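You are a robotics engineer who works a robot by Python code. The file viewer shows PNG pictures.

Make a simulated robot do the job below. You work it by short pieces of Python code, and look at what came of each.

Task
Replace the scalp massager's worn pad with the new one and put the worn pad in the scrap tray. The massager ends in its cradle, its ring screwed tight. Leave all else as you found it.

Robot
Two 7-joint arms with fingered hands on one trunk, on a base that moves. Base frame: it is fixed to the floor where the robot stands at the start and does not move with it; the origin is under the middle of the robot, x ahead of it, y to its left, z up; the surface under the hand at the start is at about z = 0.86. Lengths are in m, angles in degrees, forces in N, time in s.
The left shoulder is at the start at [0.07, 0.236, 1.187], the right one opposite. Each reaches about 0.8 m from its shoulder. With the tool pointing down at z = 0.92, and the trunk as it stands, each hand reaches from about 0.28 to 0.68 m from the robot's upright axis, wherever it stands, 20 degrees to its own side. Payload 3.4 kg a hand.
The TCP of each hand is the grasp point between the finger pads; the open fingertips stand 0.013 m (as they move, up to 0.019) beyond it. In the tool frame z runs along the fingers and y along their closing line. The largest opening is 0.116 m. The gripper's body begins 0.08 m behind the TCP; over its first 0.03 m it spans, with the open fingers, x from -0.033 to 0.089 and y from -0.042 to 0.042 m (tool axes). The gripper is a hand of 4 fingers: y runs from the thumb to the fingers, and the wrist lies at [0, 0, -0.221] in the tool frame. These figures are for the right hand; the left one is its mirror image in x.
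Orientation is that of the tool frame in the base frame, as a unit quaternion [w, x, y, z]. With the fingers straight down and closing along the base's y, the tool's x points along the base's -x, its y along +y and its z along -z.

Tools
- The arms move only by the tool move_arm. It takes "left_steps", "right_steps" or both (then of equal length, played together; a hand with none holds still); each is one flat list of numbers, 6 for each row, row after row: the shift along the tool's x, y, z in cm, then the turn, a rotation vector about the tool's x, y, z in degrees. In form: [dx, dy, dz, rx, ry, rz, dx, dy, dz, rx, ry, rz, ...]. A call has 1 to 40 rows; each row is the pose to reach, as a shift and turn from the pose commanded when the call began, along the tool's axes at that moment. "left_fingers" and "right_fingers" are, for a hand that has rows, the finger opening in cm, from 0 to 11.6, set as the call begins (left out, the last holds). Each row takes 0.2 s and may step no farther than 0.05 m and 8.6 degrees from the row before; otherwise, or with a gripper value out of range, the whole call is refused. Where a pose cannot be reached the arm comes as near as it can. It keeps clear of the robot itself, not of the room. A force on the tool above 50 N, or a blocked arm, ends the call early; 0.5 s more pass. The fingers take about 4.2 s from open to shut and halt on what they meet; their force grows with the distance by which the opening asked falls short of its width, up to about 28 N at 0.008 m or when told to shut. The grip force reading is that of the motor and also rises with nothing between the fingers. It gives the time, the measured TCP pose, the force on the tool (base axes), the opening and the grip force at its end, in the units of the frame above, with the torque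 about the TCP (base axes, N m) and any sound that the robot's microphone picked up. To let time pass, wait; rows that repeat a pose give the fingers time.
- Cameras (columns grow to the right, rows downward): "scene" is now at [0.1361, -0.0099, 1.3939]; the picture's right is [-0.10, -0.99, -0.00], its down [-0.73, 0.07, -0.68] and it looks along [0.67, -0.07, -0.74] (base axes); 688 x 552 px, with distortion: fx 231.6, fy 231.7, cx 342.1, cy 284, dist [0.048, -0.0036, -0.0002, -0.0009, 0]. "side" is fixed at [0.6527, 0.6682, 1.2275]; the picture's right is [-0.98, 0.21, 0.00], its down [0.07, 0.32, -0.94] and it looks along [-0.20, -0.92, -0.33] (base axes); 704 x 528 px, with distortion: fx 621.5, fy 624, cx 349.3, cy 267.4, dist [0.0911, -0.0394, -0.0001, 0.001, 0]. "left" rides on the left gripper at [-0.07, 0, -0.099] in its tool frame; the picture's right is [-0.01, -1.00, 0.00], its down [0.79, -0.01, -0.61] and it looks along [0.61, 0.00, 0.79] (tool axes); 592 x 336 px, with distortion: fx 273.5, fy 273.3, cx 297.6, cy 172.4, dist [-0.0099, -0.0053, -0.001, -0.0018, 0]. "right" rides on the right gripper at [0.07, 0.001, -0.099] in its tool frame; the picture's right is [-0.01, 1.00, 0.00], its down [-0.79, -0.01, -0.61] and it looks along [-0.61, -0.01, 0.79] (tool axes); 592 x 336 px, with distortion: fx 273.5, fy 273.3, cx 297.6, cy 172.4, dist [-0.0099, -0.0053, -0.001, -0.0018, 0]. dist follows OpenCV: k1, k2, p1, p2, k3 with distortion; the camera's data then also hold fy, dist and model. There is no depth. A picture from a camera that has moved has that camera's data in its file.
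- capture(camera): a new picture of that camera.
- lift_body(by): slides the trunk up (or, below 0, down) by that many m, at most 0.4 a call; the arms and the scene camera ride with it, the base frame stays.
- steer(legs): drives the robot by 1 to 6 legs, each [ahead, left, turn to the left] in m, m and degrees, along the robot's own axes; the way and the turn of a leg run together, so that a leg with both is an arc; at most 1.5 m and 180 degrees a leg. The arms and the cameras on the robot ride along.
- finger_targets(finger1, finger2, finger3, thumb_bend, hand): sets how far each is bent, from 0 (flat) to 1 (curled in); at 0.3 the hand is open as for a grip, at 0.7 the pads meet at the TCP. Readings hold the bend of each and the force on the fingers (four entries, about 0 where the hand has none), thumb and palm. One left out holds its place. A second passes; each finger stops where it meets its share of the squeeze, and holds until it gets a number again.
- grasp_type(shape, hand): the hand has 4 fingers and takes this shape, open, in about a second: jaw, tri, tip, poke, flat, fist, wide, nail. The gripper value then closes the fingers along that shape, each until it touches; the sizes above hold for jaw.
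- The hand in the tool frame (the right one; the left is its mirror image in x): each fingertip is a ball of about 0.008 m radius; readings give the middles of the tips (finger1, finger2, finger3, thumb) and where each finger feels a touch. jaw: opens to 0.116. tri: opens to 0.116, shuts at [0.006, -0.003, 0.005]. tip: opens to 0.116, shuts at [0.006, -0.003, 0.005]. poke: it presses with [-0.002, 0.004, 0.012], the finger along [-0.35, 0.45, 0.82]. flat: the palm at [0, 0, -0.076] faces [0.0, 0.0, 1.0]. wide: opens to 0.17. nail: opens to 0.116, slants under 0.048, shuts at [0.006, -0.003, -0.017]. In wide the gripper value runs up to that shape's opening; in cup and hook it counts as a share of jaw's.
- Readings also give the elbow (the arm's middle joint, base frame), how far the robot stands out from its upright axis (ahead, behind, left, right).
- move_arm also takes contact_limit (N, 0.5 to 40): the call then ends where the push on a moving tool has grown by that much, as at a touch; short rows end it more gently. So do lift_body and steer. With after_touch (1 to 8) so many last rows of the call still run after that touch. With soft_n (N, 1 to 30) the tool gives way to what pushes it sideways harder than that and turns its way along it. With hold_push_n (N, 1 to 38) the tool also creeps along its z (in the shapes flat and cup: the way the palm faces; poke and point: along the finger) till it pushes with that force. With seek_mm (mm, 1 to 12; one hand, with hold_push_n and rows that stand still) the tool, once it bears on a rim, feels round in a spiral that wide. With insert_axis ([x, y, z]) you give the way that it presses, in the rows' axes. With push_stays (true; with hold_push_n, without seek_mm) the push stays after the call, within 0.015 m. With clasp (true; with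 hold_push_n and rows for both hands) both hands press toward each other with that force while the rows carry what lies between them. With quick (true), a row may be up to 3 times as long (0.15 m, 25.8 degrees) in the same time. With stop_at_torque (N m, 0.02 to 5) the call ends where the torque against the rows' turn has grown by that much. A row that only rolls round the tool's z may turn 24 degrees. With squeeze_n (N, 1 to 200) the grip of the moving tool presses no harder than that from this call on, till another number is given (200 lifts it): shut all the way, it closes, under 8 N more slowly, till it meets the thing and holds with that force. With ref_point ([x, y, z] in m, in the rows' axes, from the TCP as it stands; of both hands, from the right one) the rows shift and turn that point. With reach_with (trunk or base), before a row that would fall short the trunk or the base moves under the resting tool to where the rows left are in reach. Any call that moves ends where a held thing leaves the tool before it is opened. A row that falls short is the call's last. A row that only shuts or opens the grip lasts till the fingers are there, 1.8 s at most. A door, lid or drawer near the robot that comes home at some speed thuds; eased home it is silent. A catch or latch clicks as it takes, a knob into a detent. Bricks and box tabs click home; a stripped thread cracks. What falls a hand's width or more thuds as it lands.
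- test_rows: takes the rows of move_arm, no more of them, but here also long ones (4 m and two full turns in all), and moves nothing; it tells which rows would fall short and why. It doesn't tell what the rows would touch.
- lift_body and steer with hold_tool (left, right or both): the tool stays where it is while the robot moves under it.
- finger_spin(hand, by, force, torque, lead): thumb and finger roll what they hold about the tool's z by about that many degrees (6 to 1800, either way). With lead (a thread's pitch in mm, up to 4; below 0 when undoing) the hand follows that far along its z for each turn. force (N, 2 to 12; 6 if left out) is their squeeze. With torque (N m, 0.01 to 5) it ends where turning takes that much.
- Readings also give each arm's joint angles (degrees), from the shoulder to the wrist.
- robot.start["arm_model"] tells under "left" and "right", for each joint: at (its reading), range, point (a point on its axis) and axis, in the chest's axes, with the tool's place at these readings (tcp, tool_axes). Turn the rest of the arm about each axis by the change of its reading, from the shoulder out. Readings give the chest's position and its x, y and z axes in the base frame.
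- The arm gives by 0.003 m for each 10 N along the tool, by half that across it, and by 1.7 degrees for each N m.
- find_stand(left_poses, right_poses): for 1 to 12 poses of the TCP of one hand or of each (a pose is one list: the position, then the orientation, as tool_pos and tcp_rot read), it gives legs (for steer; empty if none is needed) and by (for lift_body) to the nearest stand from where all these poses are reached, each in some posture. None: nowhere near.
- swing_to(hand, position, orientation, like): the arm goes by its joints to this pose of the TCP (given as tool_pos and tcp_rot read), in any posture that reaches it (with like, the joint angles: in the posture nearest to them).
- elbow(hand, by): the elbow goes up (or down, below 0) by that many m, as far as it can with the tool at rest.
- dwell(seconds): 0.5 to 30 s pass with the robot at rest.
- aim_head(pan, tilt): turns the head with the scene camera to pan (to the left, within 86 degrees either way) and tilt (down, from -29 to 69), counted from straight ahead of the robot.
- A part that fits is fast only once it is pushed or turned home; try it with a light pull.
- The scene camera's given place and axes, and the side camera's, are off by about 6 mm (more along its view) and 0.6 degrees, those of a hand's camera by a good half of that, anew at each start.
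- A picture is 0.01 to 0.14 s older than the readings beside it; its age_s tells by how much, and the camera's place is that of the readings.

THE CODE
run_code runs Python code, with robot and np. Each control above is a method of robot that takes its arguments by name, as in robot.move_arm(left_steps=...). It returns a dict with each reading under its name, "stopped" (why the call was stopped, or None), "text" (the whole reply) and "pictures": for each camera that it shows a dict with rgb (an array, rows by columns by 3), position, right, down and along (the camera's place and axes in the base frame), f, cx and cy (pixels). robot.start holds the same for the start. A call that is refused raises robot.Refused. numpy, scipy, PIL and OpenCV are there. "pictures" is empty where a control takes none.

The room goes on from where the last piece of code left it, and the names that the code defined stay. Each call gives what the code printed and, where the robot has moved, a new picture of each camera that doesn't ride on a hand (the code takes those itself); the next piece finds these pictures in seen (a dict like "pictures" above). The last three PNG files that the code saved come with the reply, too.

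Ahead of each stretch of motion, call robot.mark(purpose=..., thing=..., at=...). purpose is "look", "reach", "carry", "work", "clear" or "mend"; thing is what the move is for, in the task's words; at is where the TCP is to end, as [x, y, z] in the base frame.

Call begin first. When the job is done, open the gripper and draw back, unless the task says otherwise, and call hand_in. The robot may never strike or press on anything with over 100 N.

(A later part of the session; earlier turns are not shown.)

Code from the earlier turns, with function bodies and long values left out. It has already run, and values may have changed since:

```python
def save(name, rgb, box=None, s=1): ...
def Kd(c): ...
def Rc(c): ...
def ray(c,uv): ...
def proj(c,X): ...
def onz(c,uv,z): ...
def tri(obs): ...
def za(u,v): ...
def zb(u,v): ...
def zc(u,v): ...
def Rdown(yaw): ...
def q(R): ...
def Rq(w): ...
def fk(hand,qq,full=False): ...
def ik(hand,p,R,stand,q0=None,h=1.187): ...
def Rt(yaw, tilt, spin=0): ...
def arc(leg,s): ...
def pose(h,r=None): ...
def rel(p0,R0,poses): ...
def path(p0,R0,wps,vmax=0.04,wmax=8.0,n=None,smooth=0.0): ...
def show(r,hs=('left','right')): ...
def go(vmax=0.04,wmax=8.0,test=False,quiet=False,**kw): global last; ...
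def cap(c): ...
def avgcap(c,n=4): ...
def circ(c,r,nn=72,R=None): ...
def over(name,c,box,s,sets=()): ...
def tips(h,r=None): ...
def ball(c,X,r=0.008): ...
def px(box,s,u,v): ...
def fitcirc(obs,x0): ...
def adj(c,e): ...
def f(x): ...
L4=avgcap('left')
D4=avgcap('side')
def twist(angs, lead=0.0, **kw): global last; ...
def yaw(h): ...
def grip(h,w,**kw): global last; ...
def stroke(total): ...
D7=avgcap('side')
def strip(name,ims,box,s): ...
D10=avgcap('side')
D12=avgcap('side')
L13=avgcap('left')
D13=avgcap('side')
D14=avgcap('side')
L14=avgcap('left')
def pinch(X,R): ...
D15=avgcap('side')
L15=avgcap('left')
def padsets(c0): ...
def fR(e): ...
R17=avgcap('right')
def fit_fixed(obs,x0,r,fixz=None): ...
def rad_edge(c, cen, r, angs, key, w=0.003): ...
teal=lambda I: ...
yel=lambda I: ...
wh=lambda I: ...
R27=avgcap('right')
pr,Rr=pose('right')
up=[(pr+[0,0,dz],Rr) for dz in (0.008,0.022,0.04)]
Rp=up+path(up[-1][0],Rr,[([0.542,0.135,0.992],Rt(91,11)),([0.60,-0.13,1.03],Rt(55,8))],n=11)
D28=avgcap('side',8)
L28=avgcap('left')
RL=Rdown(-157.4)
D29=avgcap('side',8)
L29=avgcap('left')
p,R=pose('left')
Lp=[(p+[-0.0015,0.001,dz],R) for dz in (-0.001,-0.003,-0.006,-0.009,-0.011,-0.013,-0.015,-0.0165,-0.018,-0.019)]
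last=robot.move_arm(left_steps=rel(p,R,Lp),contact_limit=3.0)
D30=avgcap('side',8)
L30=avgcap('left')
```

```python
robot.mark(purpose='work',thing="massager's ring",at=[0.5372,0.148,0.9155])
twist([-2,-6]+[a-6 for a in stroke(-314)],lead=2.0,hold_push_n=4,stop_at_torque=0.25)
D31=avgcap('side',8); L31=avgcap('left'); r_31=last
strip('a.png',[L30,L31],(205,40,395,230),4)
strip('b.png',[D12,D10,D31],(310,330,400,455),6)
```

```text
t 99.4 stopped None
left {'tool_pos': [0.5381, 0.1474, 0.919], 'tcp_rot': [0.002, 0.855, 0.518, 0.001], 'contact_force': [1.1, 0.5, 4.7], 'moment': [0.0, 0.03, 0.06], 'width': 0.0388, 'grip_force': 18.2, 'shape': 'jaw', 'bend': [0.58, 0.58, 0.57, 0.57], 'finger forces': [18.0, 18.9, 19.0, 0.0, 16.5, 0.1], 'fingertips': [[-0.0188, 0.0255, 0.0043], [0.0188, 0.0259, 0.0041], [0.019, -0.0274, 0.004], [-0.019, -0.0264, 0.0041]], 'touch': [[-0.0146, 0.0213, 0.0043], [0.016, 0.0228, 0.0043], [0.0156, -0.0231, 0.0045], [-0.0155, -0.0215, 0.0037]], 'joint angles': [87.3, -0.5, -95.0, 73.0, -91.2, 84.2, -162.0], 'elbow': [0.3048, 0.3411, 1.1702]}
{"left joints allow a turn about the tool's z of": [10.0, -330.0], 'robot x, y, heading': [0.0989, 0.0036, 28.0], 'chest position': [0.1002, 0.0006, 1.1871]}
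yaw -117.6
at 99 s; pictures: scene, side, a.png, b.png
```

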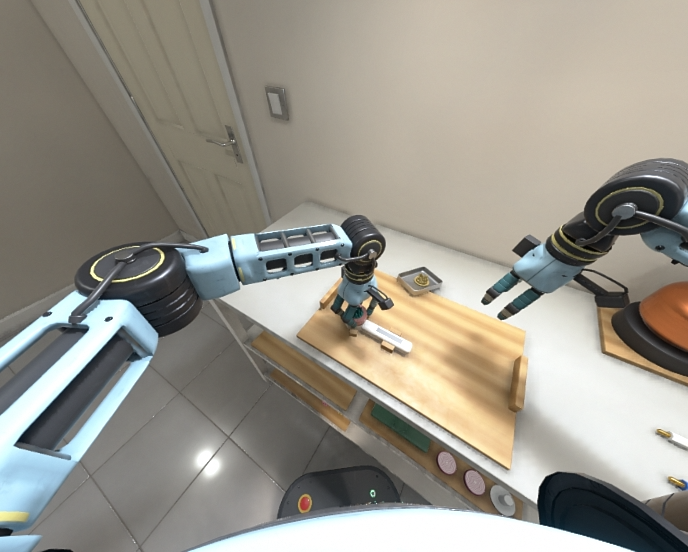

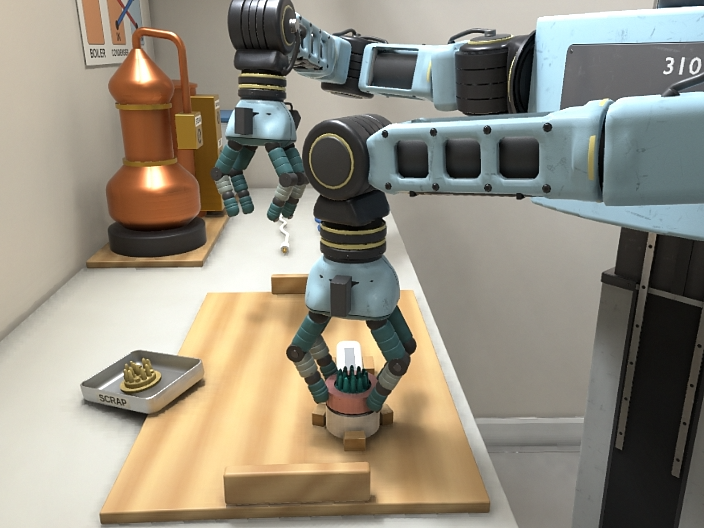

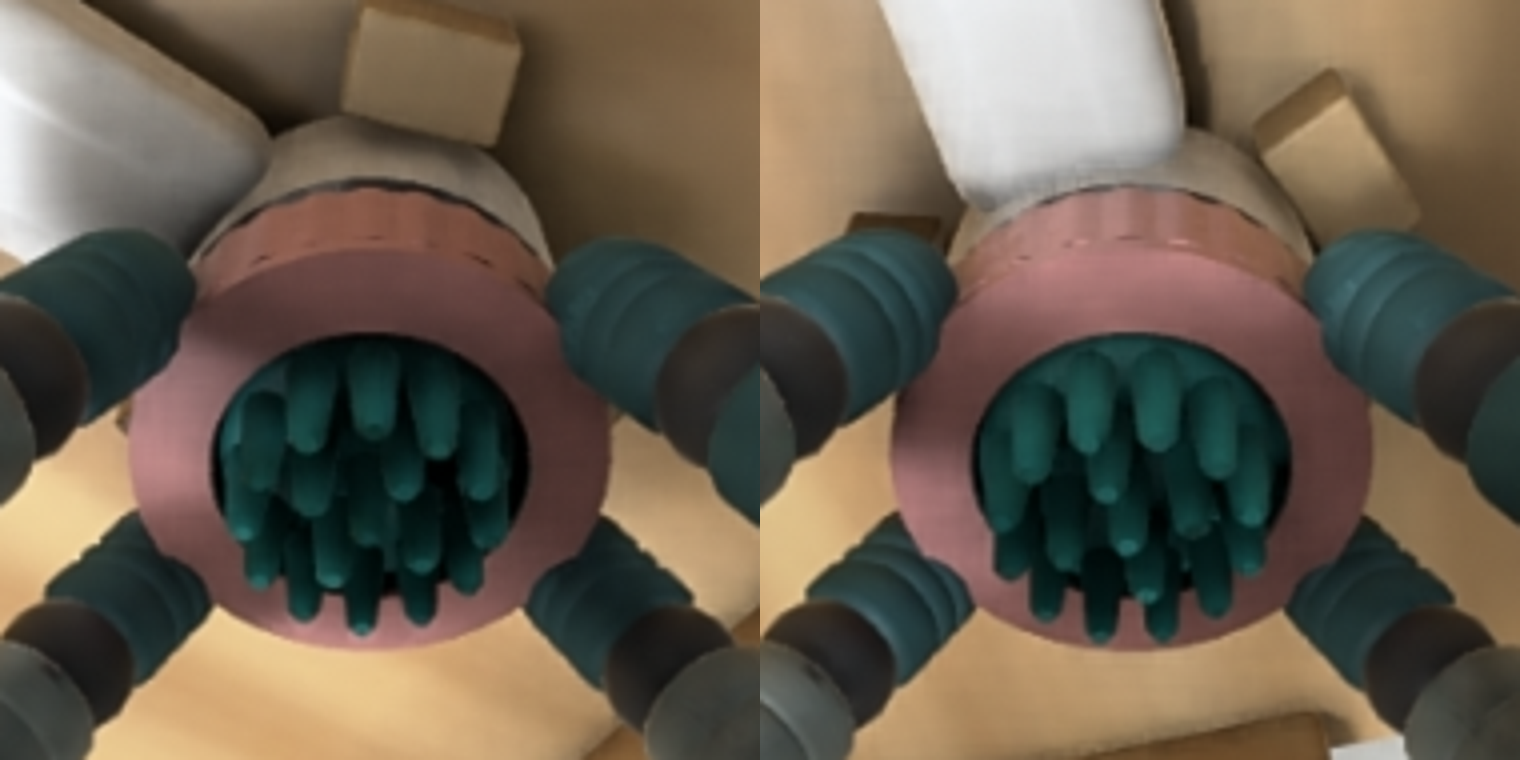

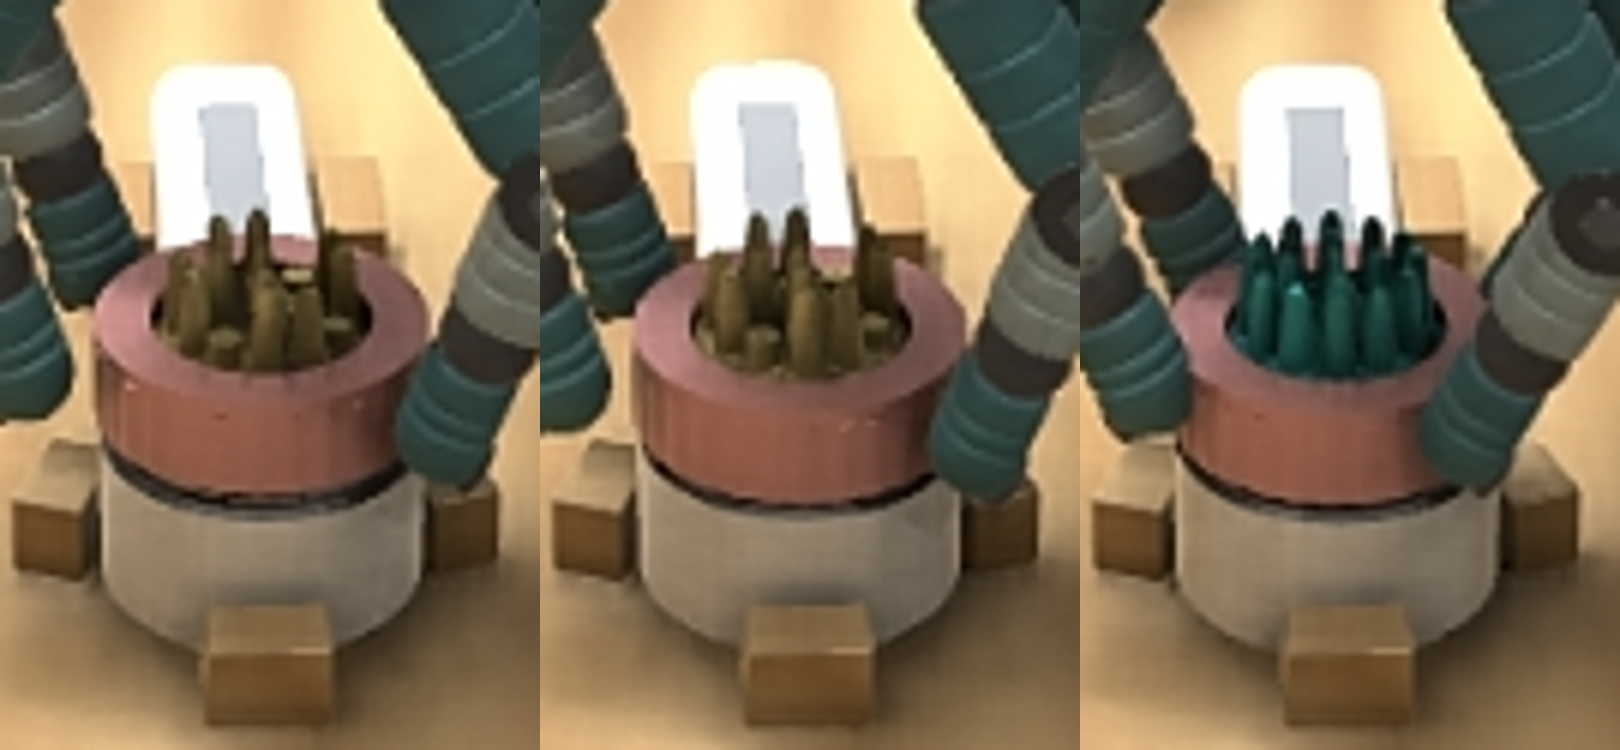

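```python
def windback(total,target):
    global last
    p,R=pose('left'); dl=R.inv().apply(np.array(target)-p)*100
    rows=[]
    for a in stroke(total): rows+=[float(x*a/total) for x in dl]+[0,0,float(-a)]
    last=robot.move_arm(left_steps=rows); show(last,['left'])
grip('left',5.2)
windback(324,[0.5375,0.1478,0.9192])
grip('left',3.2,squeeze_n=20)
twist(stroke(-324),lead=2.2,stop_at_torque=0.25)
D32=avgcap('side',8); L32=avgcap('left'); r_32=last
strip('a.png',[L31,L32],(205,40,395,230),4)
strip('b.png',[D31,D7,D32],(310,330,400,455),6)
```

```text
t 100.9 stopped None
left {'tool_pos': [0.5383, 0.1475, 0.9194], 'tcp_rot': [0.0, 0.856, 0.517, 0.0], 'contact_force': [0.0, 0.4, -1.0], 'mean force': [-0.24, 0.1, 0.17], 'moment': [0.02, -0.03, 0.02], 'width': 0.053, 'grip_force': 0.1, 'shape': 'jaw', 'bend': [0.52, 0.52, 0.52, 0.51], 'finger forces': [0.1, 0.2, 0.0, 0.0, 0.1, 0.1], 'fingertips': [[-0.0185, 0.0337, 0.0037], [0.0189, 0.0342, 0.0042], [0.0188, -0.0351, 0.0047], [-0.0169, -0.0348, 0.0039]], 'joint angles': [87.4, -0.5, -95.0, 72.9, -91.2, 84.3, -162.2], 'elbow': [0.3023, 0.3432, 1.1757]}
{"left joints allow a turn about the tool's z of": [10.0, -330.0], 'robot x, y, heading': [0.0989, 0.0036, 28.0], 'chest position': [0.1003, 0.0006, 1.187]}
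t 104.9 stopped None
left {'tool_pos': [0.5376, 0.1475, 0.9184], 'tcp_rot': [-0.001, 0.974, 0.227, 0.0], 'contact_force': [-0.9, -0.3, 0.3], 'moment': [0.01, 0.03, 0.02], 'width': 0.0529, 'grip_force': 0.1, 'shape': 'jaw', 'bend': [0.52, 0.52, 0.52, 0.51], 'finger forces': [0.0, 0.0, 0.1, 0.0, 0.0, 0.0], 'fingertips': [[-0.0185, 0.0337, 0.0037], [0.0198, 0.0348, 0.0046], [0.019, -0.0347, 0.0049], [-0.0169, -0.0348, 0.0039]], 'joint angles': [85.1, -0.5, -92.4, 72.9, -94.1, 86.3, 161.9], 'elbow': [0.3017, 0.3427, 1.1613]}
{"left joints allow a turn about the tool's z of": [330.0, -10.0], 'robot x, y, heading': [0.0989, 0.0036, 28.0], 'chest position': [0.1003, 0.0006, 1.1871]}
t 106.1 stopped None
left {'tool_pos': [0.5375, 0.1473, 0.9182], 'tcp_rot': [-0.001, 0.974, 0.226, 0.0], 'contact_force': [0.7, -0.7, 0.6], 'mean force': [0.05, -0.03, 0.37], 'moment': [-0.03, -0.07, -0.02], 'width': 0.0387, 'grip_force': 14.5, 'shape': 'jaw', 'bend': [0.58, 0.57, 0.57, 0.56], 'finger forces': [15.3, 14.4, 14.8, 0.1, 11.7, 0.1], 'fingertips': [[-0.0192, 0.0259, 0.004], [0.0188, 0.0262, 0.0038], [0.0189, -0.0279, 0.004], [-0.0193, -0.0259, 0.0047]], 'touch': [[-0.0148, 0.0215, 0.0041], [0.0156, 0.0221, 0.0045], [0.0162, -0.0229, 0.0039], [-0.0161, -0.0225, 0.0043]], 'joint angles': [85.1, -0.5, -92.4, 73.0, -94.1, 86.3, 161.8], 'elbow': [0.3017, 0.3427, 1.1613]}
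{"left joints allow a turn about the tool's z of": [330.0, -10.0], 'robot x, y, heading': [0.0989, 0.0036, 28.0], 'chest position': [0.1004, 0.0006, 1.187]}
t 110.1 stopped None
left {'tool_pos': [0.537, 0.1478, 0.9162], 'tcp_rot': [0.0, 0.856, 0.518, 0.003], 'contact_force': [-0.3, -0.4, 0.0], 'moment': [0.02, 0.03, 0.01], 'width': 0.0389, 'grip_force': 16.0, 'shape': 'jaw', 'bend': [0.58, 0.58, 0.57, 0.56], 'finger forces': [15.3, 14.8, 15.7, 0.0, 12.3, 0.0], 'fingertips': [[-0.0192, 0.0259, 0.004], [0.0188, 0.0262, 0.0038], [0.019, -0.0285, 0.0045], [-0.0193, -0.0259, 0.0047]], 'touch': [[-0.0151, 0.0218, 0.0041], [0.016, 0.0218, 0.0041], [0.016, -0.0233, 0.0044], [-0.016, -0.0213, 0.0037]], 'joint angles': [87.4, -0.5, -95.6, 73.3, -91.2, 83.8, -161.7], 'elbow': [0.3031, 0.3458, 1.173]}
{"left joints allow a turn about the tool's z of": [10.0, -330.0], 'robot x, y, heading': [0.0989, 0.0036, 28.0], 'chest position': [0.1003, 0.0004, 1.187]}
yaw -117.6
at 110 s; pictures: scene, side, a.png, b.png
```

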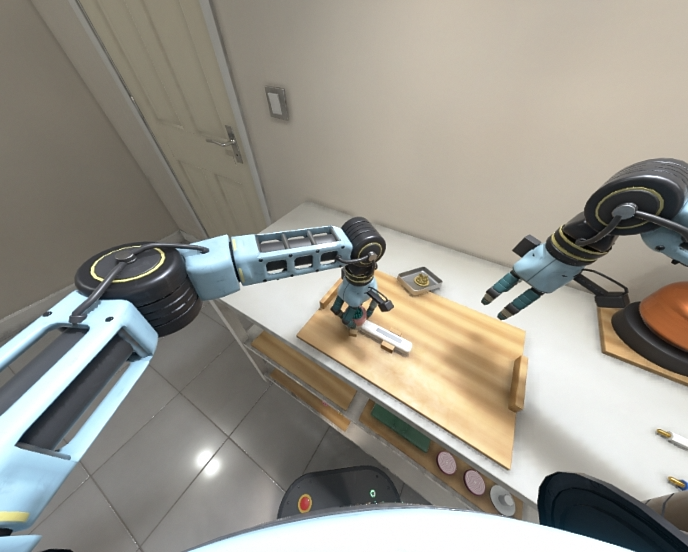

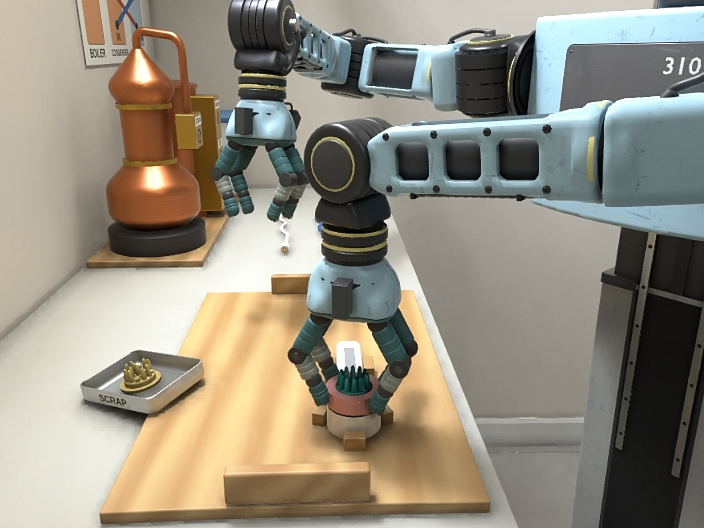

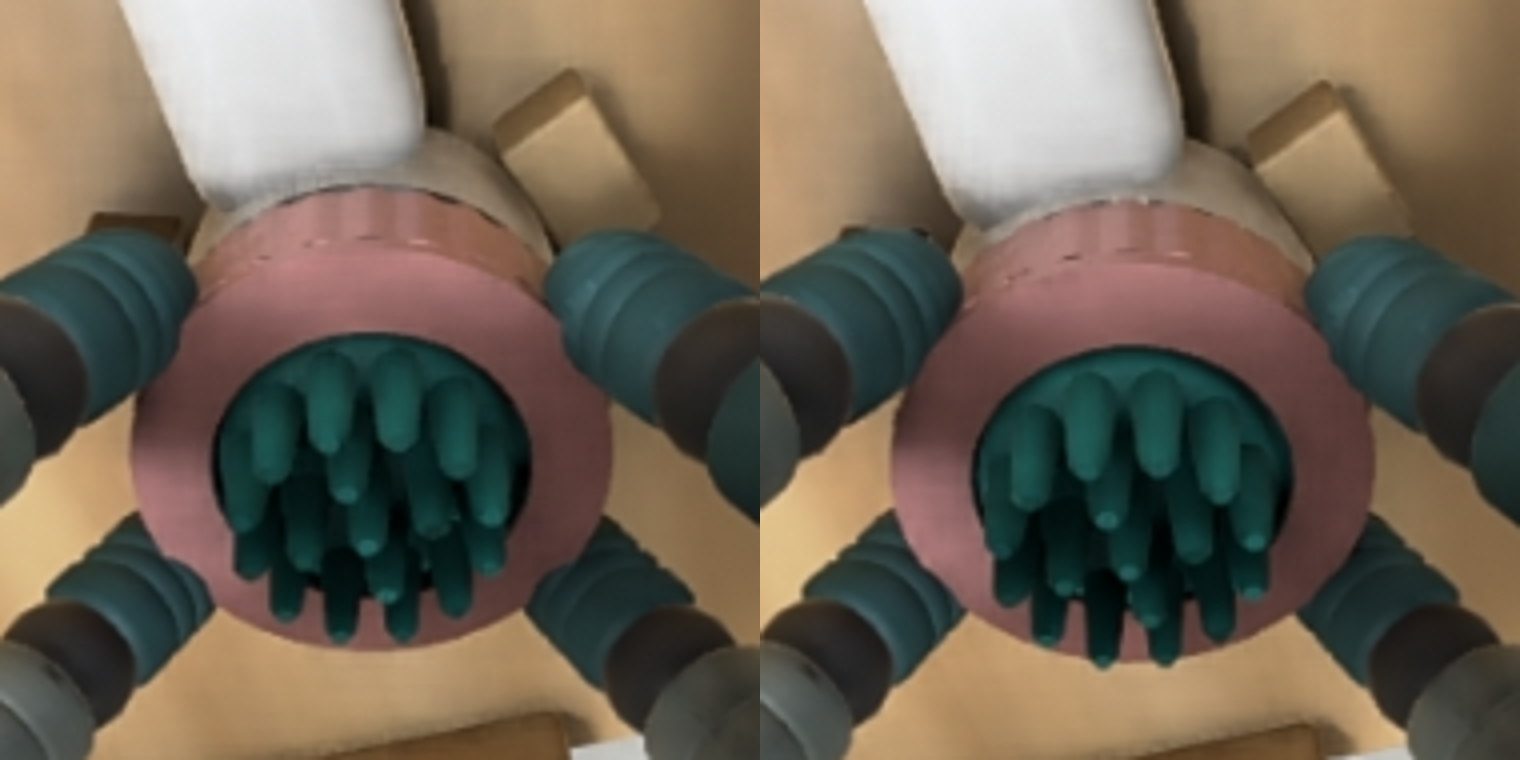

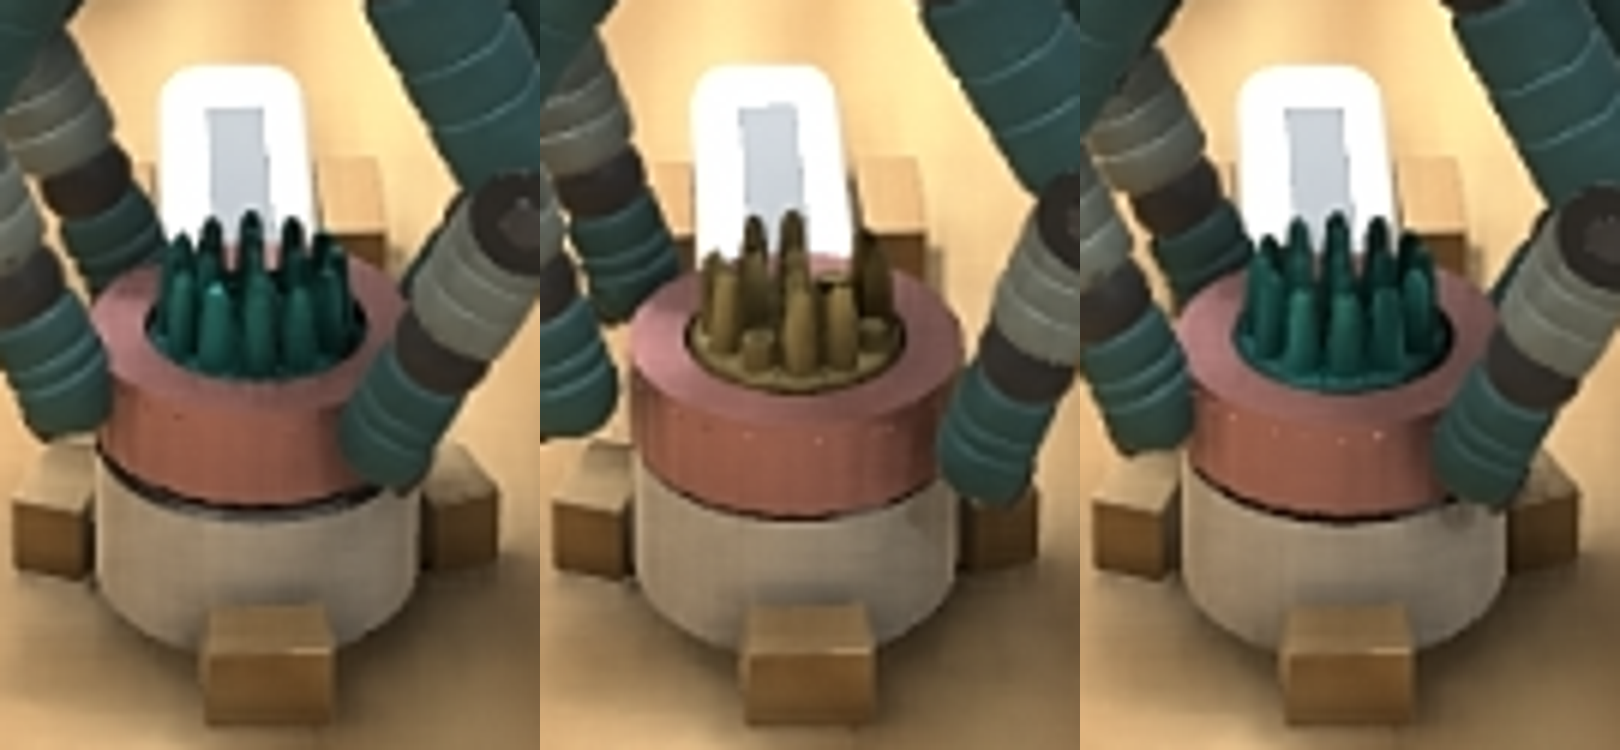

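```python
grip('left',5.2)
windback(324,[0.5374,0.1478,0.9175])
grip('left',3.0,squeeze_n=22)
angs=-np.cumsum([8,14]+[21]*9+[16,12]+[8]*10+[5]); print(angs[-1])
twist(list(angs),lead=2.3,stop_at_torque=0.22)
D33=avgcap('side',8); L33=avgcap('left'); r_33=last
strip('a.png',[L4,L33],(205,40,395,230),4)
strip('b.png',[D32,D4,D33],(310,330,400,455),6)
```

```text
t 111.1 stopped None
left {'tool_pos': [0.5373, 0.148, 0.9166], 'tcp_rot': [0.0, 0.856, 0.518, 0.003], 'contact_force': [-0.4, -0.9, -0.6], 'mean force': [-0.33, -0.33, -0.52], 'moment': [-0.01, 0.0, 0.0], 'width': 0.0523, 'grip_force': 0.1, 'shape': 'jaw', 'bend': [0.52, 0.52, 0.52, 0.51], 'finger forces': [0.0, 0.0, 0.0, 0.0, 0.0, 0.1], 'fingertips': [[-0.0186, 0.0341, 0.0041], [0.0203, 0.034, 0.0039], [0.0182, -0.0342, 0.0036], [-0.0193, -0.0344, 0.0044]], 'joint angles': [87.4, -0.5, -95.6, 73.3, -91.2, 83.8, -161.7], 'elbow': [0.3031, 0.3458, 1.173]}
{"left joints allow a turn about the tool's z of": [10.0, -330.0], 'robot x, y, heading': [0.099, 0.0036, 28.0], 'chest position': [0.1004, 0.0006, 1.1871]}
t 115.1 stopped None
left {'tool_pos': [0.537, 0.1471, 0.9169], 'tcp_rot': [-0.001, 0.974, 0.229, 0.001], 'contact_force': [-0.3, -0.1, 0.2], 'moment': [-0.03, -0.03, 0.02], 'width': 0.0519, 'grip_force': 0.0, 'shape': 'jaw', 'bend': [0.52, 0.52, 0.52, 0.52], 'finger forces': [0.0, 0.0, 0.0, 0.0, 0.1, 0.0], 'fingertips': [[-0.0186, 0.0341, 0.0041], [0.0203, 0.034, 0.0039], [0.0182, -0.0342, 0.0036], [-0.0192, -0.0352, 0.0055]], 'joint angles': [85.5, -0.4, -93.1, 73.1, -93.7, 85.6, 162.0], 'elbow': [0.3008, 0.3455, 1.163]}
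{"left joints allow a turn about the tool's z of": [330.0, -10.0], 'robot x, y, heading': [0.0989, 0.0036, 28.0], 'chest position': [0.1004, 0.0006, 1.1871]}
t 116.2 stopped None
left {'tool_pos': [0.537, 0.1472, 0.9164], 'tcp_rot': [0.0, 0.974, 0.227, 0.0], 'contact_force': [-0.2, 0.3, 0.6], 'mean force': [-0.1, -0.1, -0.28], 'moment': [-0.01, -0.01, 0.0], 'width': 0.038, 'grip_force': 22.6, 'shape': 'jaw', 'bend': [0.57, 0.58, 0.58, 0.57], 'finger forces': [20.9, 20.8, 19.5, 0.0, 21.0, 0.0], 'fingertips': [[-0.0185, 0.026, 0.0043], [0.0199, 0.0259, 0.0044], [0.0192, -0.0256, 0.004], [-0.0188, -0.0261, 0.0039]], 'touch': [[-0.0163, 0.0221, 0.0046], [0.0158, 0.0229, 0.0041], [0.0163, -0.0225, 0.004], [-0.0177, -0.0206, 0.0039]], 'joint angles': [85.4, -0.4, -93.1, 73.1, -93.7, 85.6, 161.9], 'elbow': [0.3036, 0.3432, 1.1639]}
{"left joints allow a turn about the tool's z of": [330.0, -10.0], 'robot x, y, heading': [0.0989, 0.0036, 28.0], 'chest position': [0.1005, 0.0007, 1.187]}
-324
t 121.6 stopped None
left {'tool_pos': [0.5371, 0.1474, 0.9152], 'tcp_rot': [0.001, 0.855, 0.518, 0.002], 'contact_force': [-0.7, -0.3, 0.3], 'moment': [0.04, -0.04, 0.04], 'width': 0.0381, 'grip_force': 21.6, 'shape': 'jaw', 'bend': [0.57, 0.58, 0.58, 0.57], 'finger forces': [20.8, 21.0, 19.9, 0.0, 21.1, 0.0], 'fingertips': [[-0.0185, 0.026, 0.0043], [0.0199, 0.0259, 0.0044], [0.0192, -0.0256, 0.004], [-0.0188, -0.0261, 0.0039]], 'touch': [[-0.0163, 0.022, 0.0038], [0.0162, 0.0219, 0.0039], [0.0152, -0.0226, 0.0038], [-0.0173, -0.0221, 0.0041]], 'joint angles': [87.3, -0.5, -95.8, 73.3, -91.3, 83.4, -161.7], 'elbow': [0.2988, 0.347, 1.1702]}
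{"left joints allow a turn about the tool's z of": [10.0, -330.0], 'robot x, y, heading': [0.0989, 0.0036, 28.0], 'chest position': [0.1005, 0.0006, 1.187]}
yaw -117.6
at 122 s; pictures: scene, side, a.png, b.png
```

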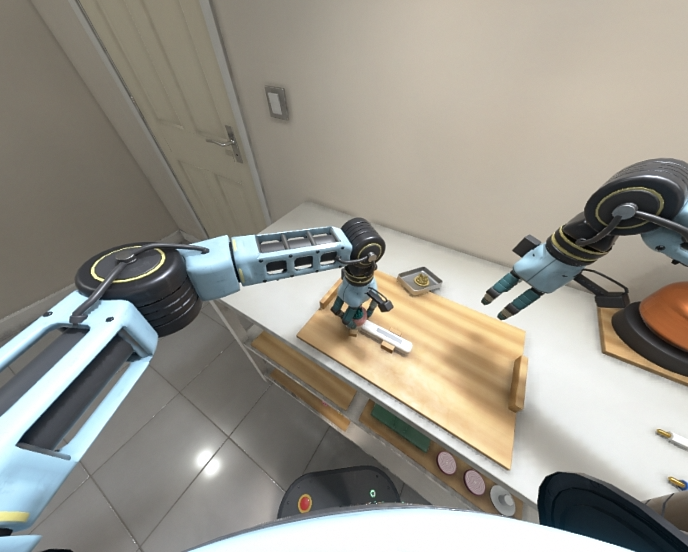

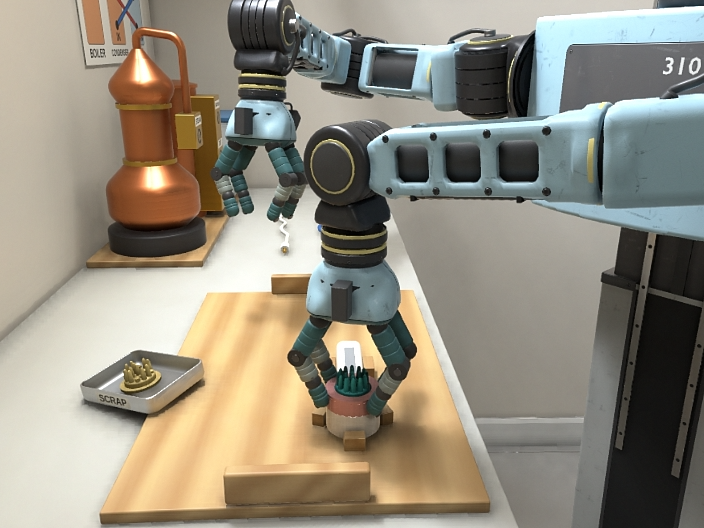

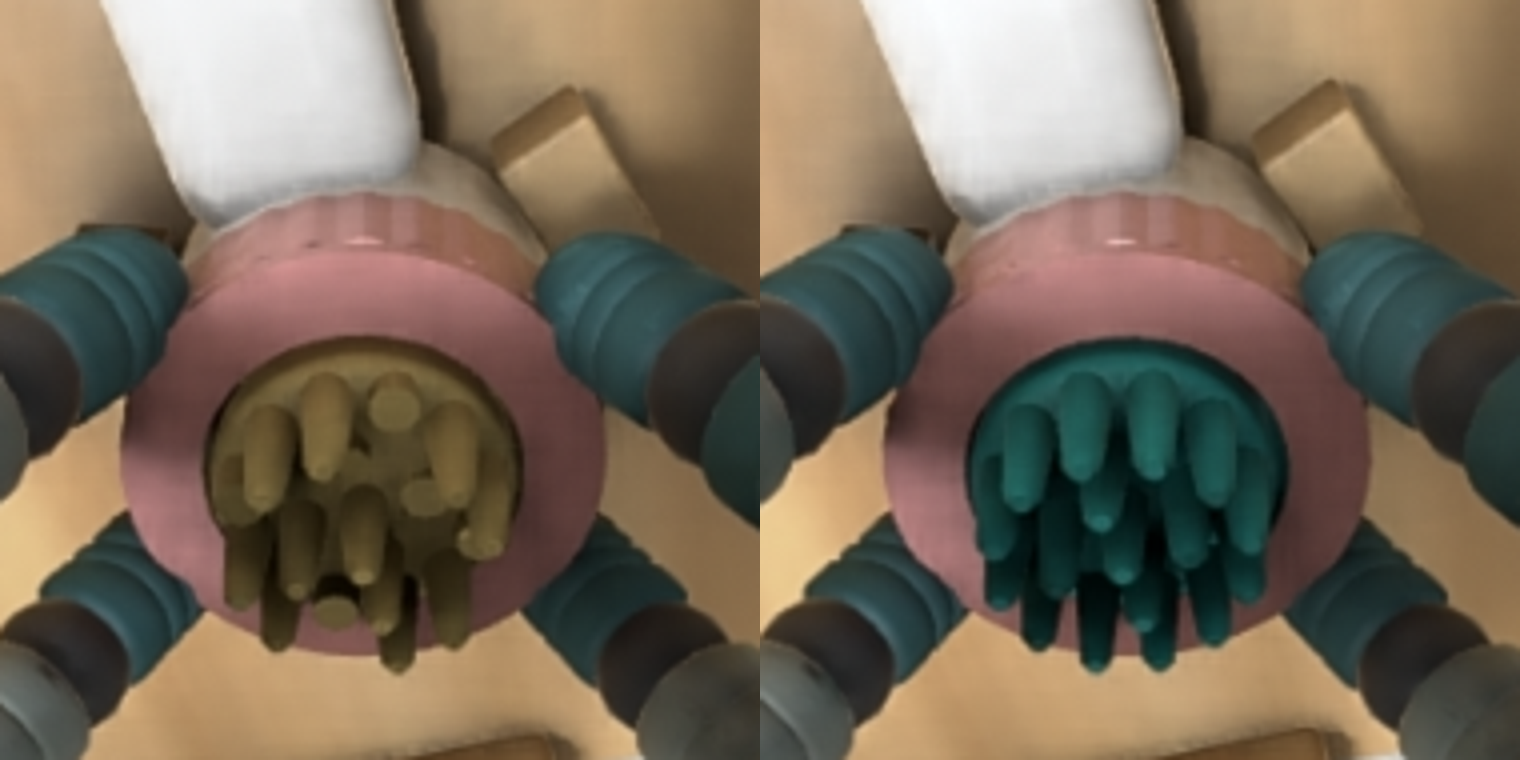

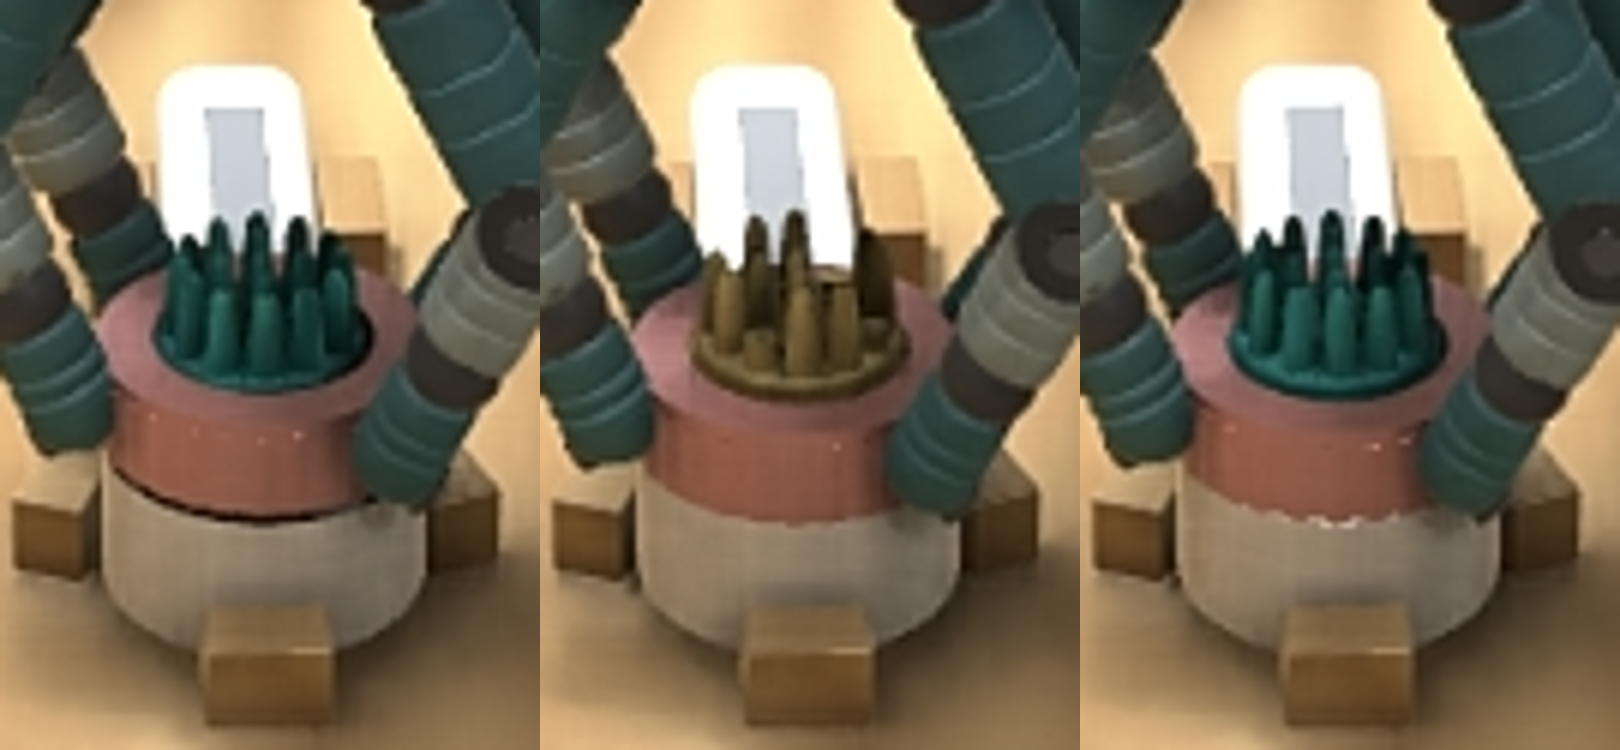

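```python
grip('left',5.2)
windback(190,[0.5372,0.1477,0.9162])
grip('left',3.0,squeeze_n=22); print('yaw',yaw('left'))
L34a=avgcap('left')
angs=-np.cumsum([6]+[10]*5+[7]+[4]*31); print(angs[-1])
twist(list(angs),lead=2.3,stop_at_torque=0.3)
D34=avgcap('side',8); L34=avgcap('left'); r_34=last
strip('a.png',[L34a,L34],(205,40,395,230),4)
strip('b.png',[D33,D4,D34],(310,330,400,455),6)
```

```text
t 122.6 stopped None
left {'tool_pos': [0.537, 0.1475, 0.9156], 'tcp_rot': [0.001, 0.855, 0.518, 0.002], 'contact_force': [0.3, 0.0, 0.7], 'mean force': [0.1, -0.33, -0.24], 'moment': [0.03, 0.0, -0.01], 'width': 0.0522, 'grip_force': 0.1, 'shape': 'jaw', 'bend': [0.52, 0.52, 0.52, 0.51], 'finger forces': [0.1, 0.0, 0.1, 0.1, 0.0, 0.0], 'fingertips': [[-0.0194, 0.0332, 0.0048], [0.0188, 0.0335, 0.0039], [0.0185, -0.034, 0.004], [-0.0187, -0.0345, 0.0045]], 'joint angles': [87.4, -0.5, -95.8, 73.2, -91.2, 83.5, -161.8], 'elbow': [0.298, 0.3464, 1.1728]}
{"left joints allow a turn about the tool's z of": [10.0, -330.0], 'robot x, y, heading': [0.0989, 0.0036, 28.0], 'chest position': [0.1003, 0.0006, 1.1871]}
t 125.4 stopped None
left {'tool_pos': [0.5387, 0.1483, 0.9154], 'tcp_rot': [-0.001, -0.591, 0.807, 0.0], 'contact_force': [-0.5, 0.1, -0.9], 'moment': [0.01, -0.01, 0.02], 'width': 0.0524, 'grip_force': 0.0, 'shape': 'jaw', 'bend': [0.52, 0.52, 0.52, 0.51], 'finger forces': [0.0, 0.0, 0.1, 0.1, 0.1, 0.0], 'fingertips': [[-0.0194, 0.0332, 0.0048], [0.0188, 0.0335, 0.0039], [0.0185, -0.034, 0.004], [-0.018, -0.034, 0.0038]], 'joint angles': [86.5, -0.7, -94.6, 72.6, -91.9, 84.5, 27.8], 'elbow': [0.307, 0.3436, 1.1686]}
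{"left joints allow a turn about the tool's z of": [200.0, -140.0], 'robot x, y, heading': [0.0989, 0.0036, 28.0], 'chest position': [0.1004, 0.0006, 1.187]}
t 126.3 stopped None
left {'tool_pos': [0.5386, 0.1483, 0.9152], 'tcp_rot': [-0.001, -0.59, 0.808, 0.0], 'contact_force': [-0.7, -0.5, 0.5], 'mean force': [-0.23, 0.3, 0.1], 'moment': [-0.02, 0.04, -0.04], 'width': 0.0394, 'grip_force': 22.1, 'shape': 'jaw', 'bend': [0.57, 0.58, 0.58, 0.56], 'finger forces': [17.6, 17.5, 16.7, 0.0, 16.6, 0.1], 'fingertips': [[-0.0189, 0.0261, 0.004], [0.0193, 0.0259, 0.004], [0.0186, -0.0257, 0.0038], [-0.0187, -0.0249, 0.0029]], 'touch': [[-0.0152, 0.0231, 0.0043], [0.0149, 0.022, 0.0042], [0.0145, -0.022, 0.0042], [-0.0148, -0.0232, 0.0044]], 'joint angles': [86.5, -0.7, -94.7, 72.6, -91.9, 84.5, 27.7], 'elbow': [0.307, 0.3436, 1.1686]}
{"left joints allow a turn about the tool's z of": [200.0, -140.0], 'robot x, y, heading': [0.0989, 0.0036, 28.0], 'chest position': [0.1004, 0.0006, 1.187]}
yaw 72.3
-187
t 132.0 stopped stopped in row 25 (left hand): the torque grew by the amount asked; the commanded pose is now the measured one
left {'tool_pos': [0.5377, 0.1488, 0.915], 'tcp_rot': [-0.003, 0.438, 0.899, 0.0], 'contact_force': [-1.0, 0.4, 0.5], 'moment': [-0.01, -0.01, -0.04], 'width': 0.0387, 'grip_force': 21.7, 'shape': 'jaw', 'bend': [0.58, 0.59, 0.58, 0.56], 'finger forces': [21.5, 23.0, 24.3, 0.0, 24.8, 0.0], 'fingertips': [[-0.0189, 0.0261, 0.004], [0.0195, 0.0247, 0.0042], [0.0186, -0.0257, 0.0038], [-0.021, -0.0271, 0.0031]], 'touch': [[-0.016, 0.0218, 0.004], [0.0145, 0.0208, 0.0039], [0.0158, -0.0213, 0.0039], [-0.0168, -0.0232, 0.0038]], 'joint angles': [87.1, -0.9, -95.5, 72.2, -91.2, 84.1, -96.8], 'elbow': [0.3034, 0.3442, 1.1697]}
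{"left joints allow a turn about the tool's z of": [70.0, -270.0], 'robot x, y, heading': [0.0989, 0.0036, 28.0], 'chest position': [0.1004, 0.0008, 1.1871], 'stopped in row 25 (left hand)': 'the torque grew by the amount asked; the commanded pose is now the measured one'}
yaw -52.0
at 132 s; pictures: scene, side, a.png, b.png
```

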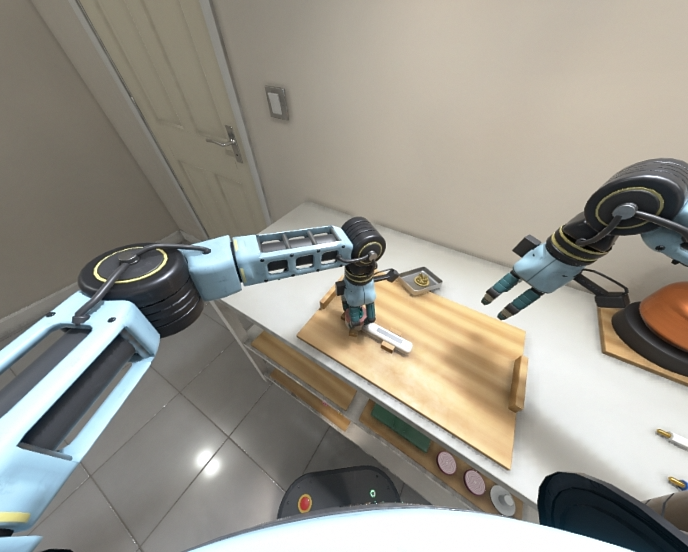

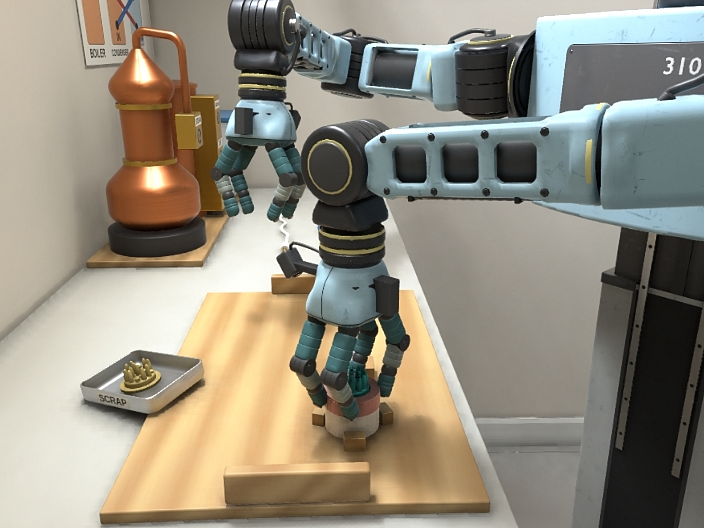

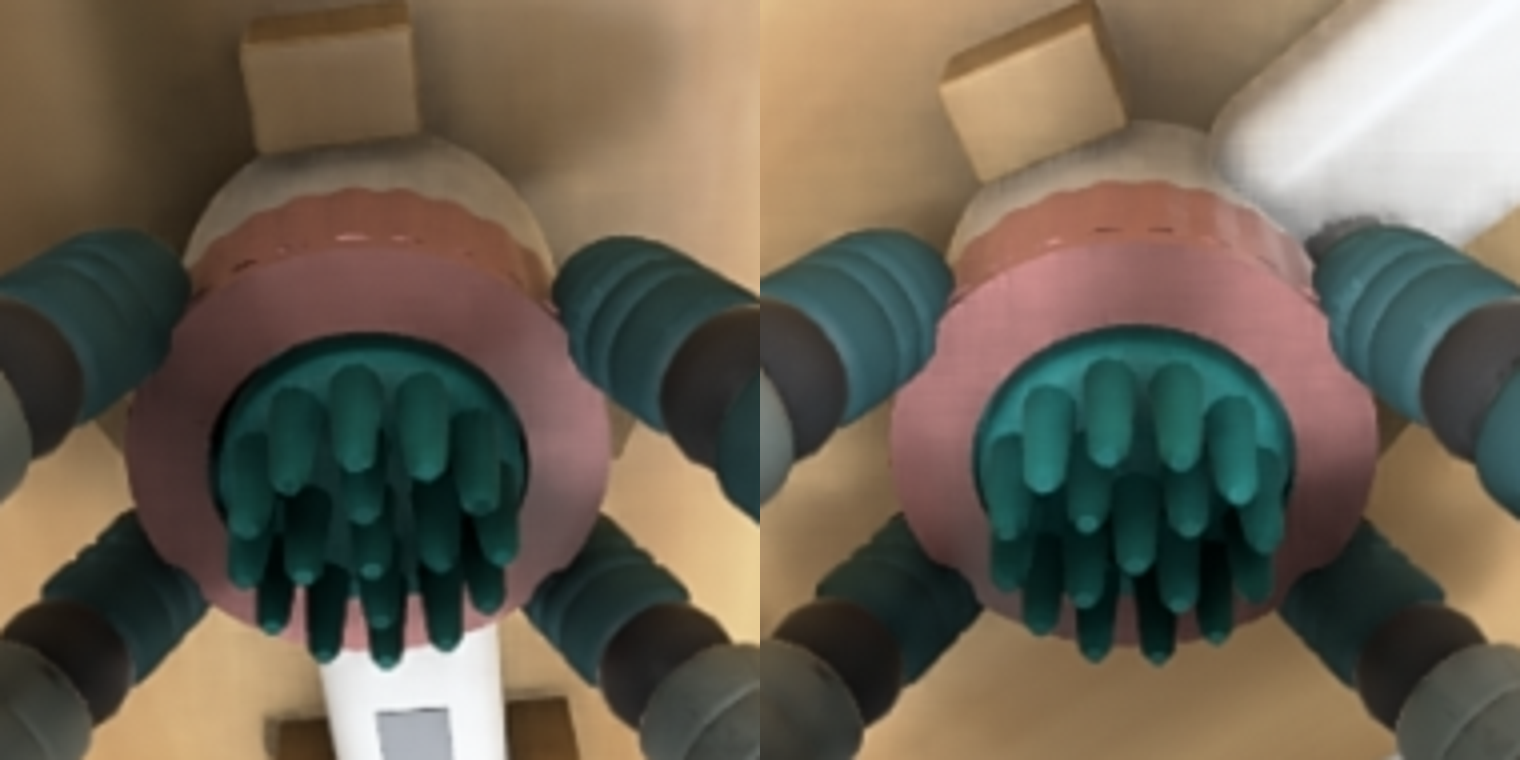

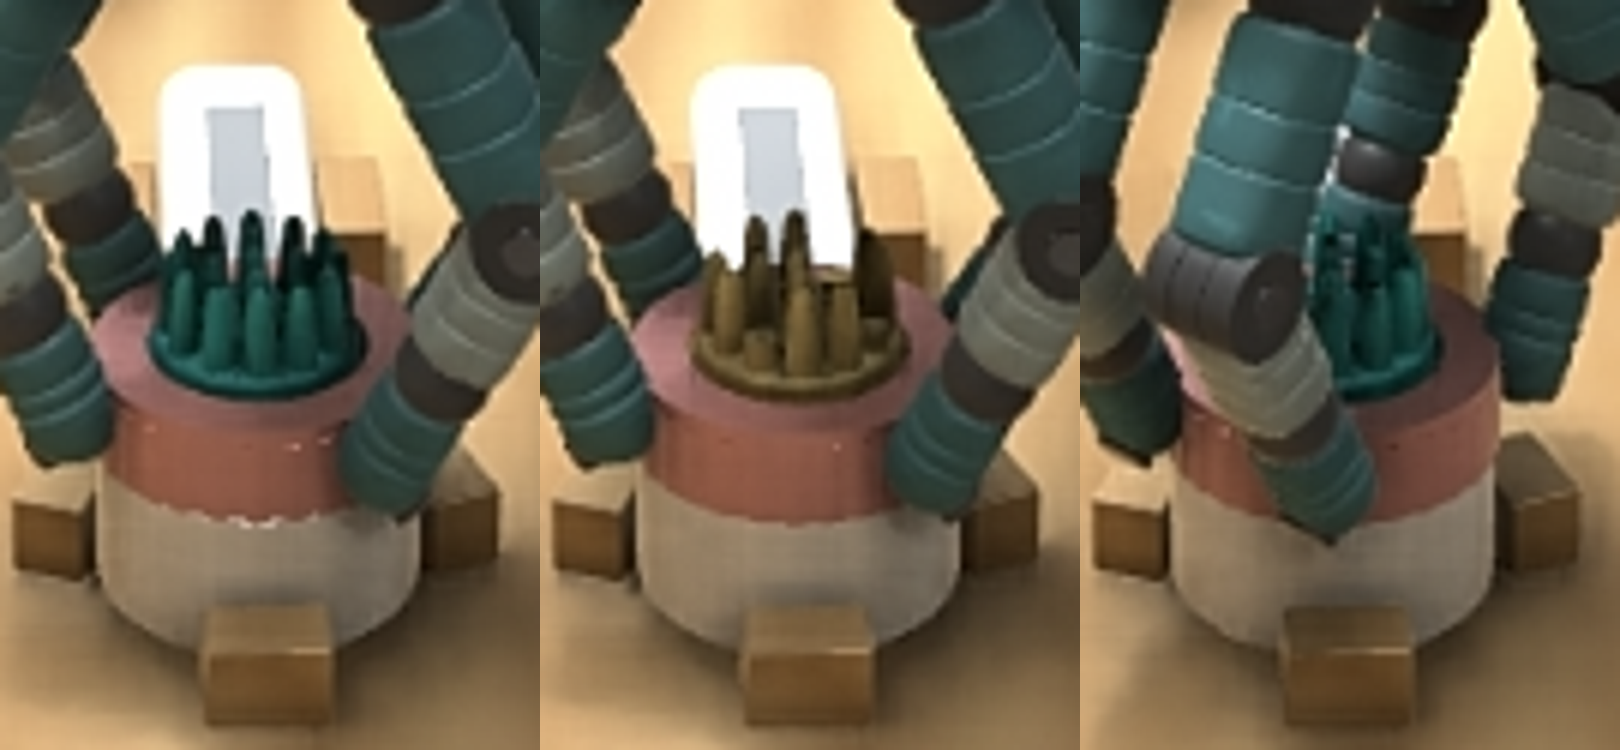

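```python
twist(list(-0.8*np.arange(1,16)),lead=2.0,stop_at_torque=0.45)
print(last['text'])
L35=avgcap('left'); D35=avgcap('side')
strip('a.png',[L34,L35],(205,40,395,230),4)
```

```text
t 133.8 stopped stopped in row 5 (left hand): the torque grew by the amount asked; the commanded pose is now the measured one
left {'tool_pos': [0.5377, 0.1488, 0.915], 'tcp_rot': [-0.004, 0.45, 0.893, 0.002], 'contact_force': [-0.1, 0.6, -0.5], 'moment': [-0.03, -0.07, 0.36], 'width': 0.0387, 'grip_force': 22.5, 'shape': 'jaw', 'bend': [0.58, 0.59, 0.58, 0.56], 'finger forces': [20.7, 25.5, 22.1, 0.0, 27.4, 0.1], 'fingertips': [[-0.0189, 0.0261, 0.004], [0.0195, 0.0247, 0.0042], [0.0186, -0.0257, 0.0038], [-0.021, -0.0271, 0.0031]], 'touch': [[-0.016, 0.0219, 0.004], [0.0154, 0.0212, 0.0039], [0.0162, -0.0217, 0.0039], [-0.0173, -0.023, 0.0035]], 'joint angles': [87.1, -1.1, -95.6, 72.0, -91.1, 84.2, -98.4], 'elbow': [0.3048, 0.3444, 1.1716]}
{"left joints allow a turn about the tool's z of": [70.0, -270.0], 'robot x, y, heading': [0.099, 0.0036, 28.0], 'chest position': [0.1003, 0.0007, 1.187], 'stopped in row 5 (left hand)': 'the torque grew by the amount asked; the commanded pose is now the measured one'}
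yaw -53.5
time: 133.8
left_tool_pos: [0.5377, 0.1488, 0.915]
left_tcp_rot: [-0.004, 0.45, 0.893, 0.002]
left_contact_force: [-0.1, 0.6, -0.5]
left_moment: [-0.03, -0.07, 0.36]
left_width: 0.0387
left_grip_force: 22.5
left_shape: jaw
left_bend: [0.58, 0.59, 0.58, 0.56]
left_finger forces: [20.7, 25.5, 22.1, 0.0, 27.4, 0.1]
left_fingertips: [[-0.0189, 0.0261, 0.004], [0.0195, 0.0247, 0.0042], [0.0186, -0.0257, 0.0038], [-0.021, -0.0271, 0.0031]]
left_touch: [[-0.016, 0.0219, 0.004], [0.0154, 0.0212, 0.0039], [0.0162, -0.0217, 0.0039], [-0.0173, -0.023, 0.0035]]
left_joint angles: [87.1, -1.1, -95.6, 72.0, -91.1, 84.2, -98.4]
left_elbow: [0.3048, 0.3444, 1.1716]
right_tool_pos: [0.6003, -0.1314, 1.0317]
right_tcp_rot: [0.06, -0.462, 0.884, 0.032]
right_contact_force: [0.4, 0.7, -0.4]
right_moment: [-0.01, -0.02, -0.02]
right_width: 0.0442
right_grip_force: 0.0
right_shape: tip
right_bend: [0.55, 0.55, 0.55, 0.55]
right_finger forces: [0.0, 0.0, 0.0, 0.0, 0.1, 0.0]
right_fingertips: [[0.0191, 0.0298, 0.0047], [-0.0185, 0.0289, 0.0044], [-0.0197, -0.0307, 0.0047], [0.0188, -0.0294, 0.0048]]
right_joint angles: [81.1, 91.8, -68.4, 125.2, -83.4, 92.5, 97.0]
right_elbow: [0.4165, -0.4082, 1.1937]
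left joints allow a turn about the tool's z of: [70.0, -270.0]
trunk travel left (down, up): [-0.693, 0.247]
robot x, y, heading: [0.099, 0.0036, 28.0]
stands out: [0.524, 0.263, 0.288, 0.576]
chest position: [0.1003, 0.0007, 1.187]
chest axes: [[0.882, 0.4712, -0.0025], [-0.4712, 0.882, 0.0016], [0.0029, -0.0003, 1.0]]
head pan, tilt: [-5.8, 47.4]
stopped in row 5 (left hand): the torque grew by the amount asked; the commanded pose is now the measured one
at 134 s; pictures: scene, side, a.png
```

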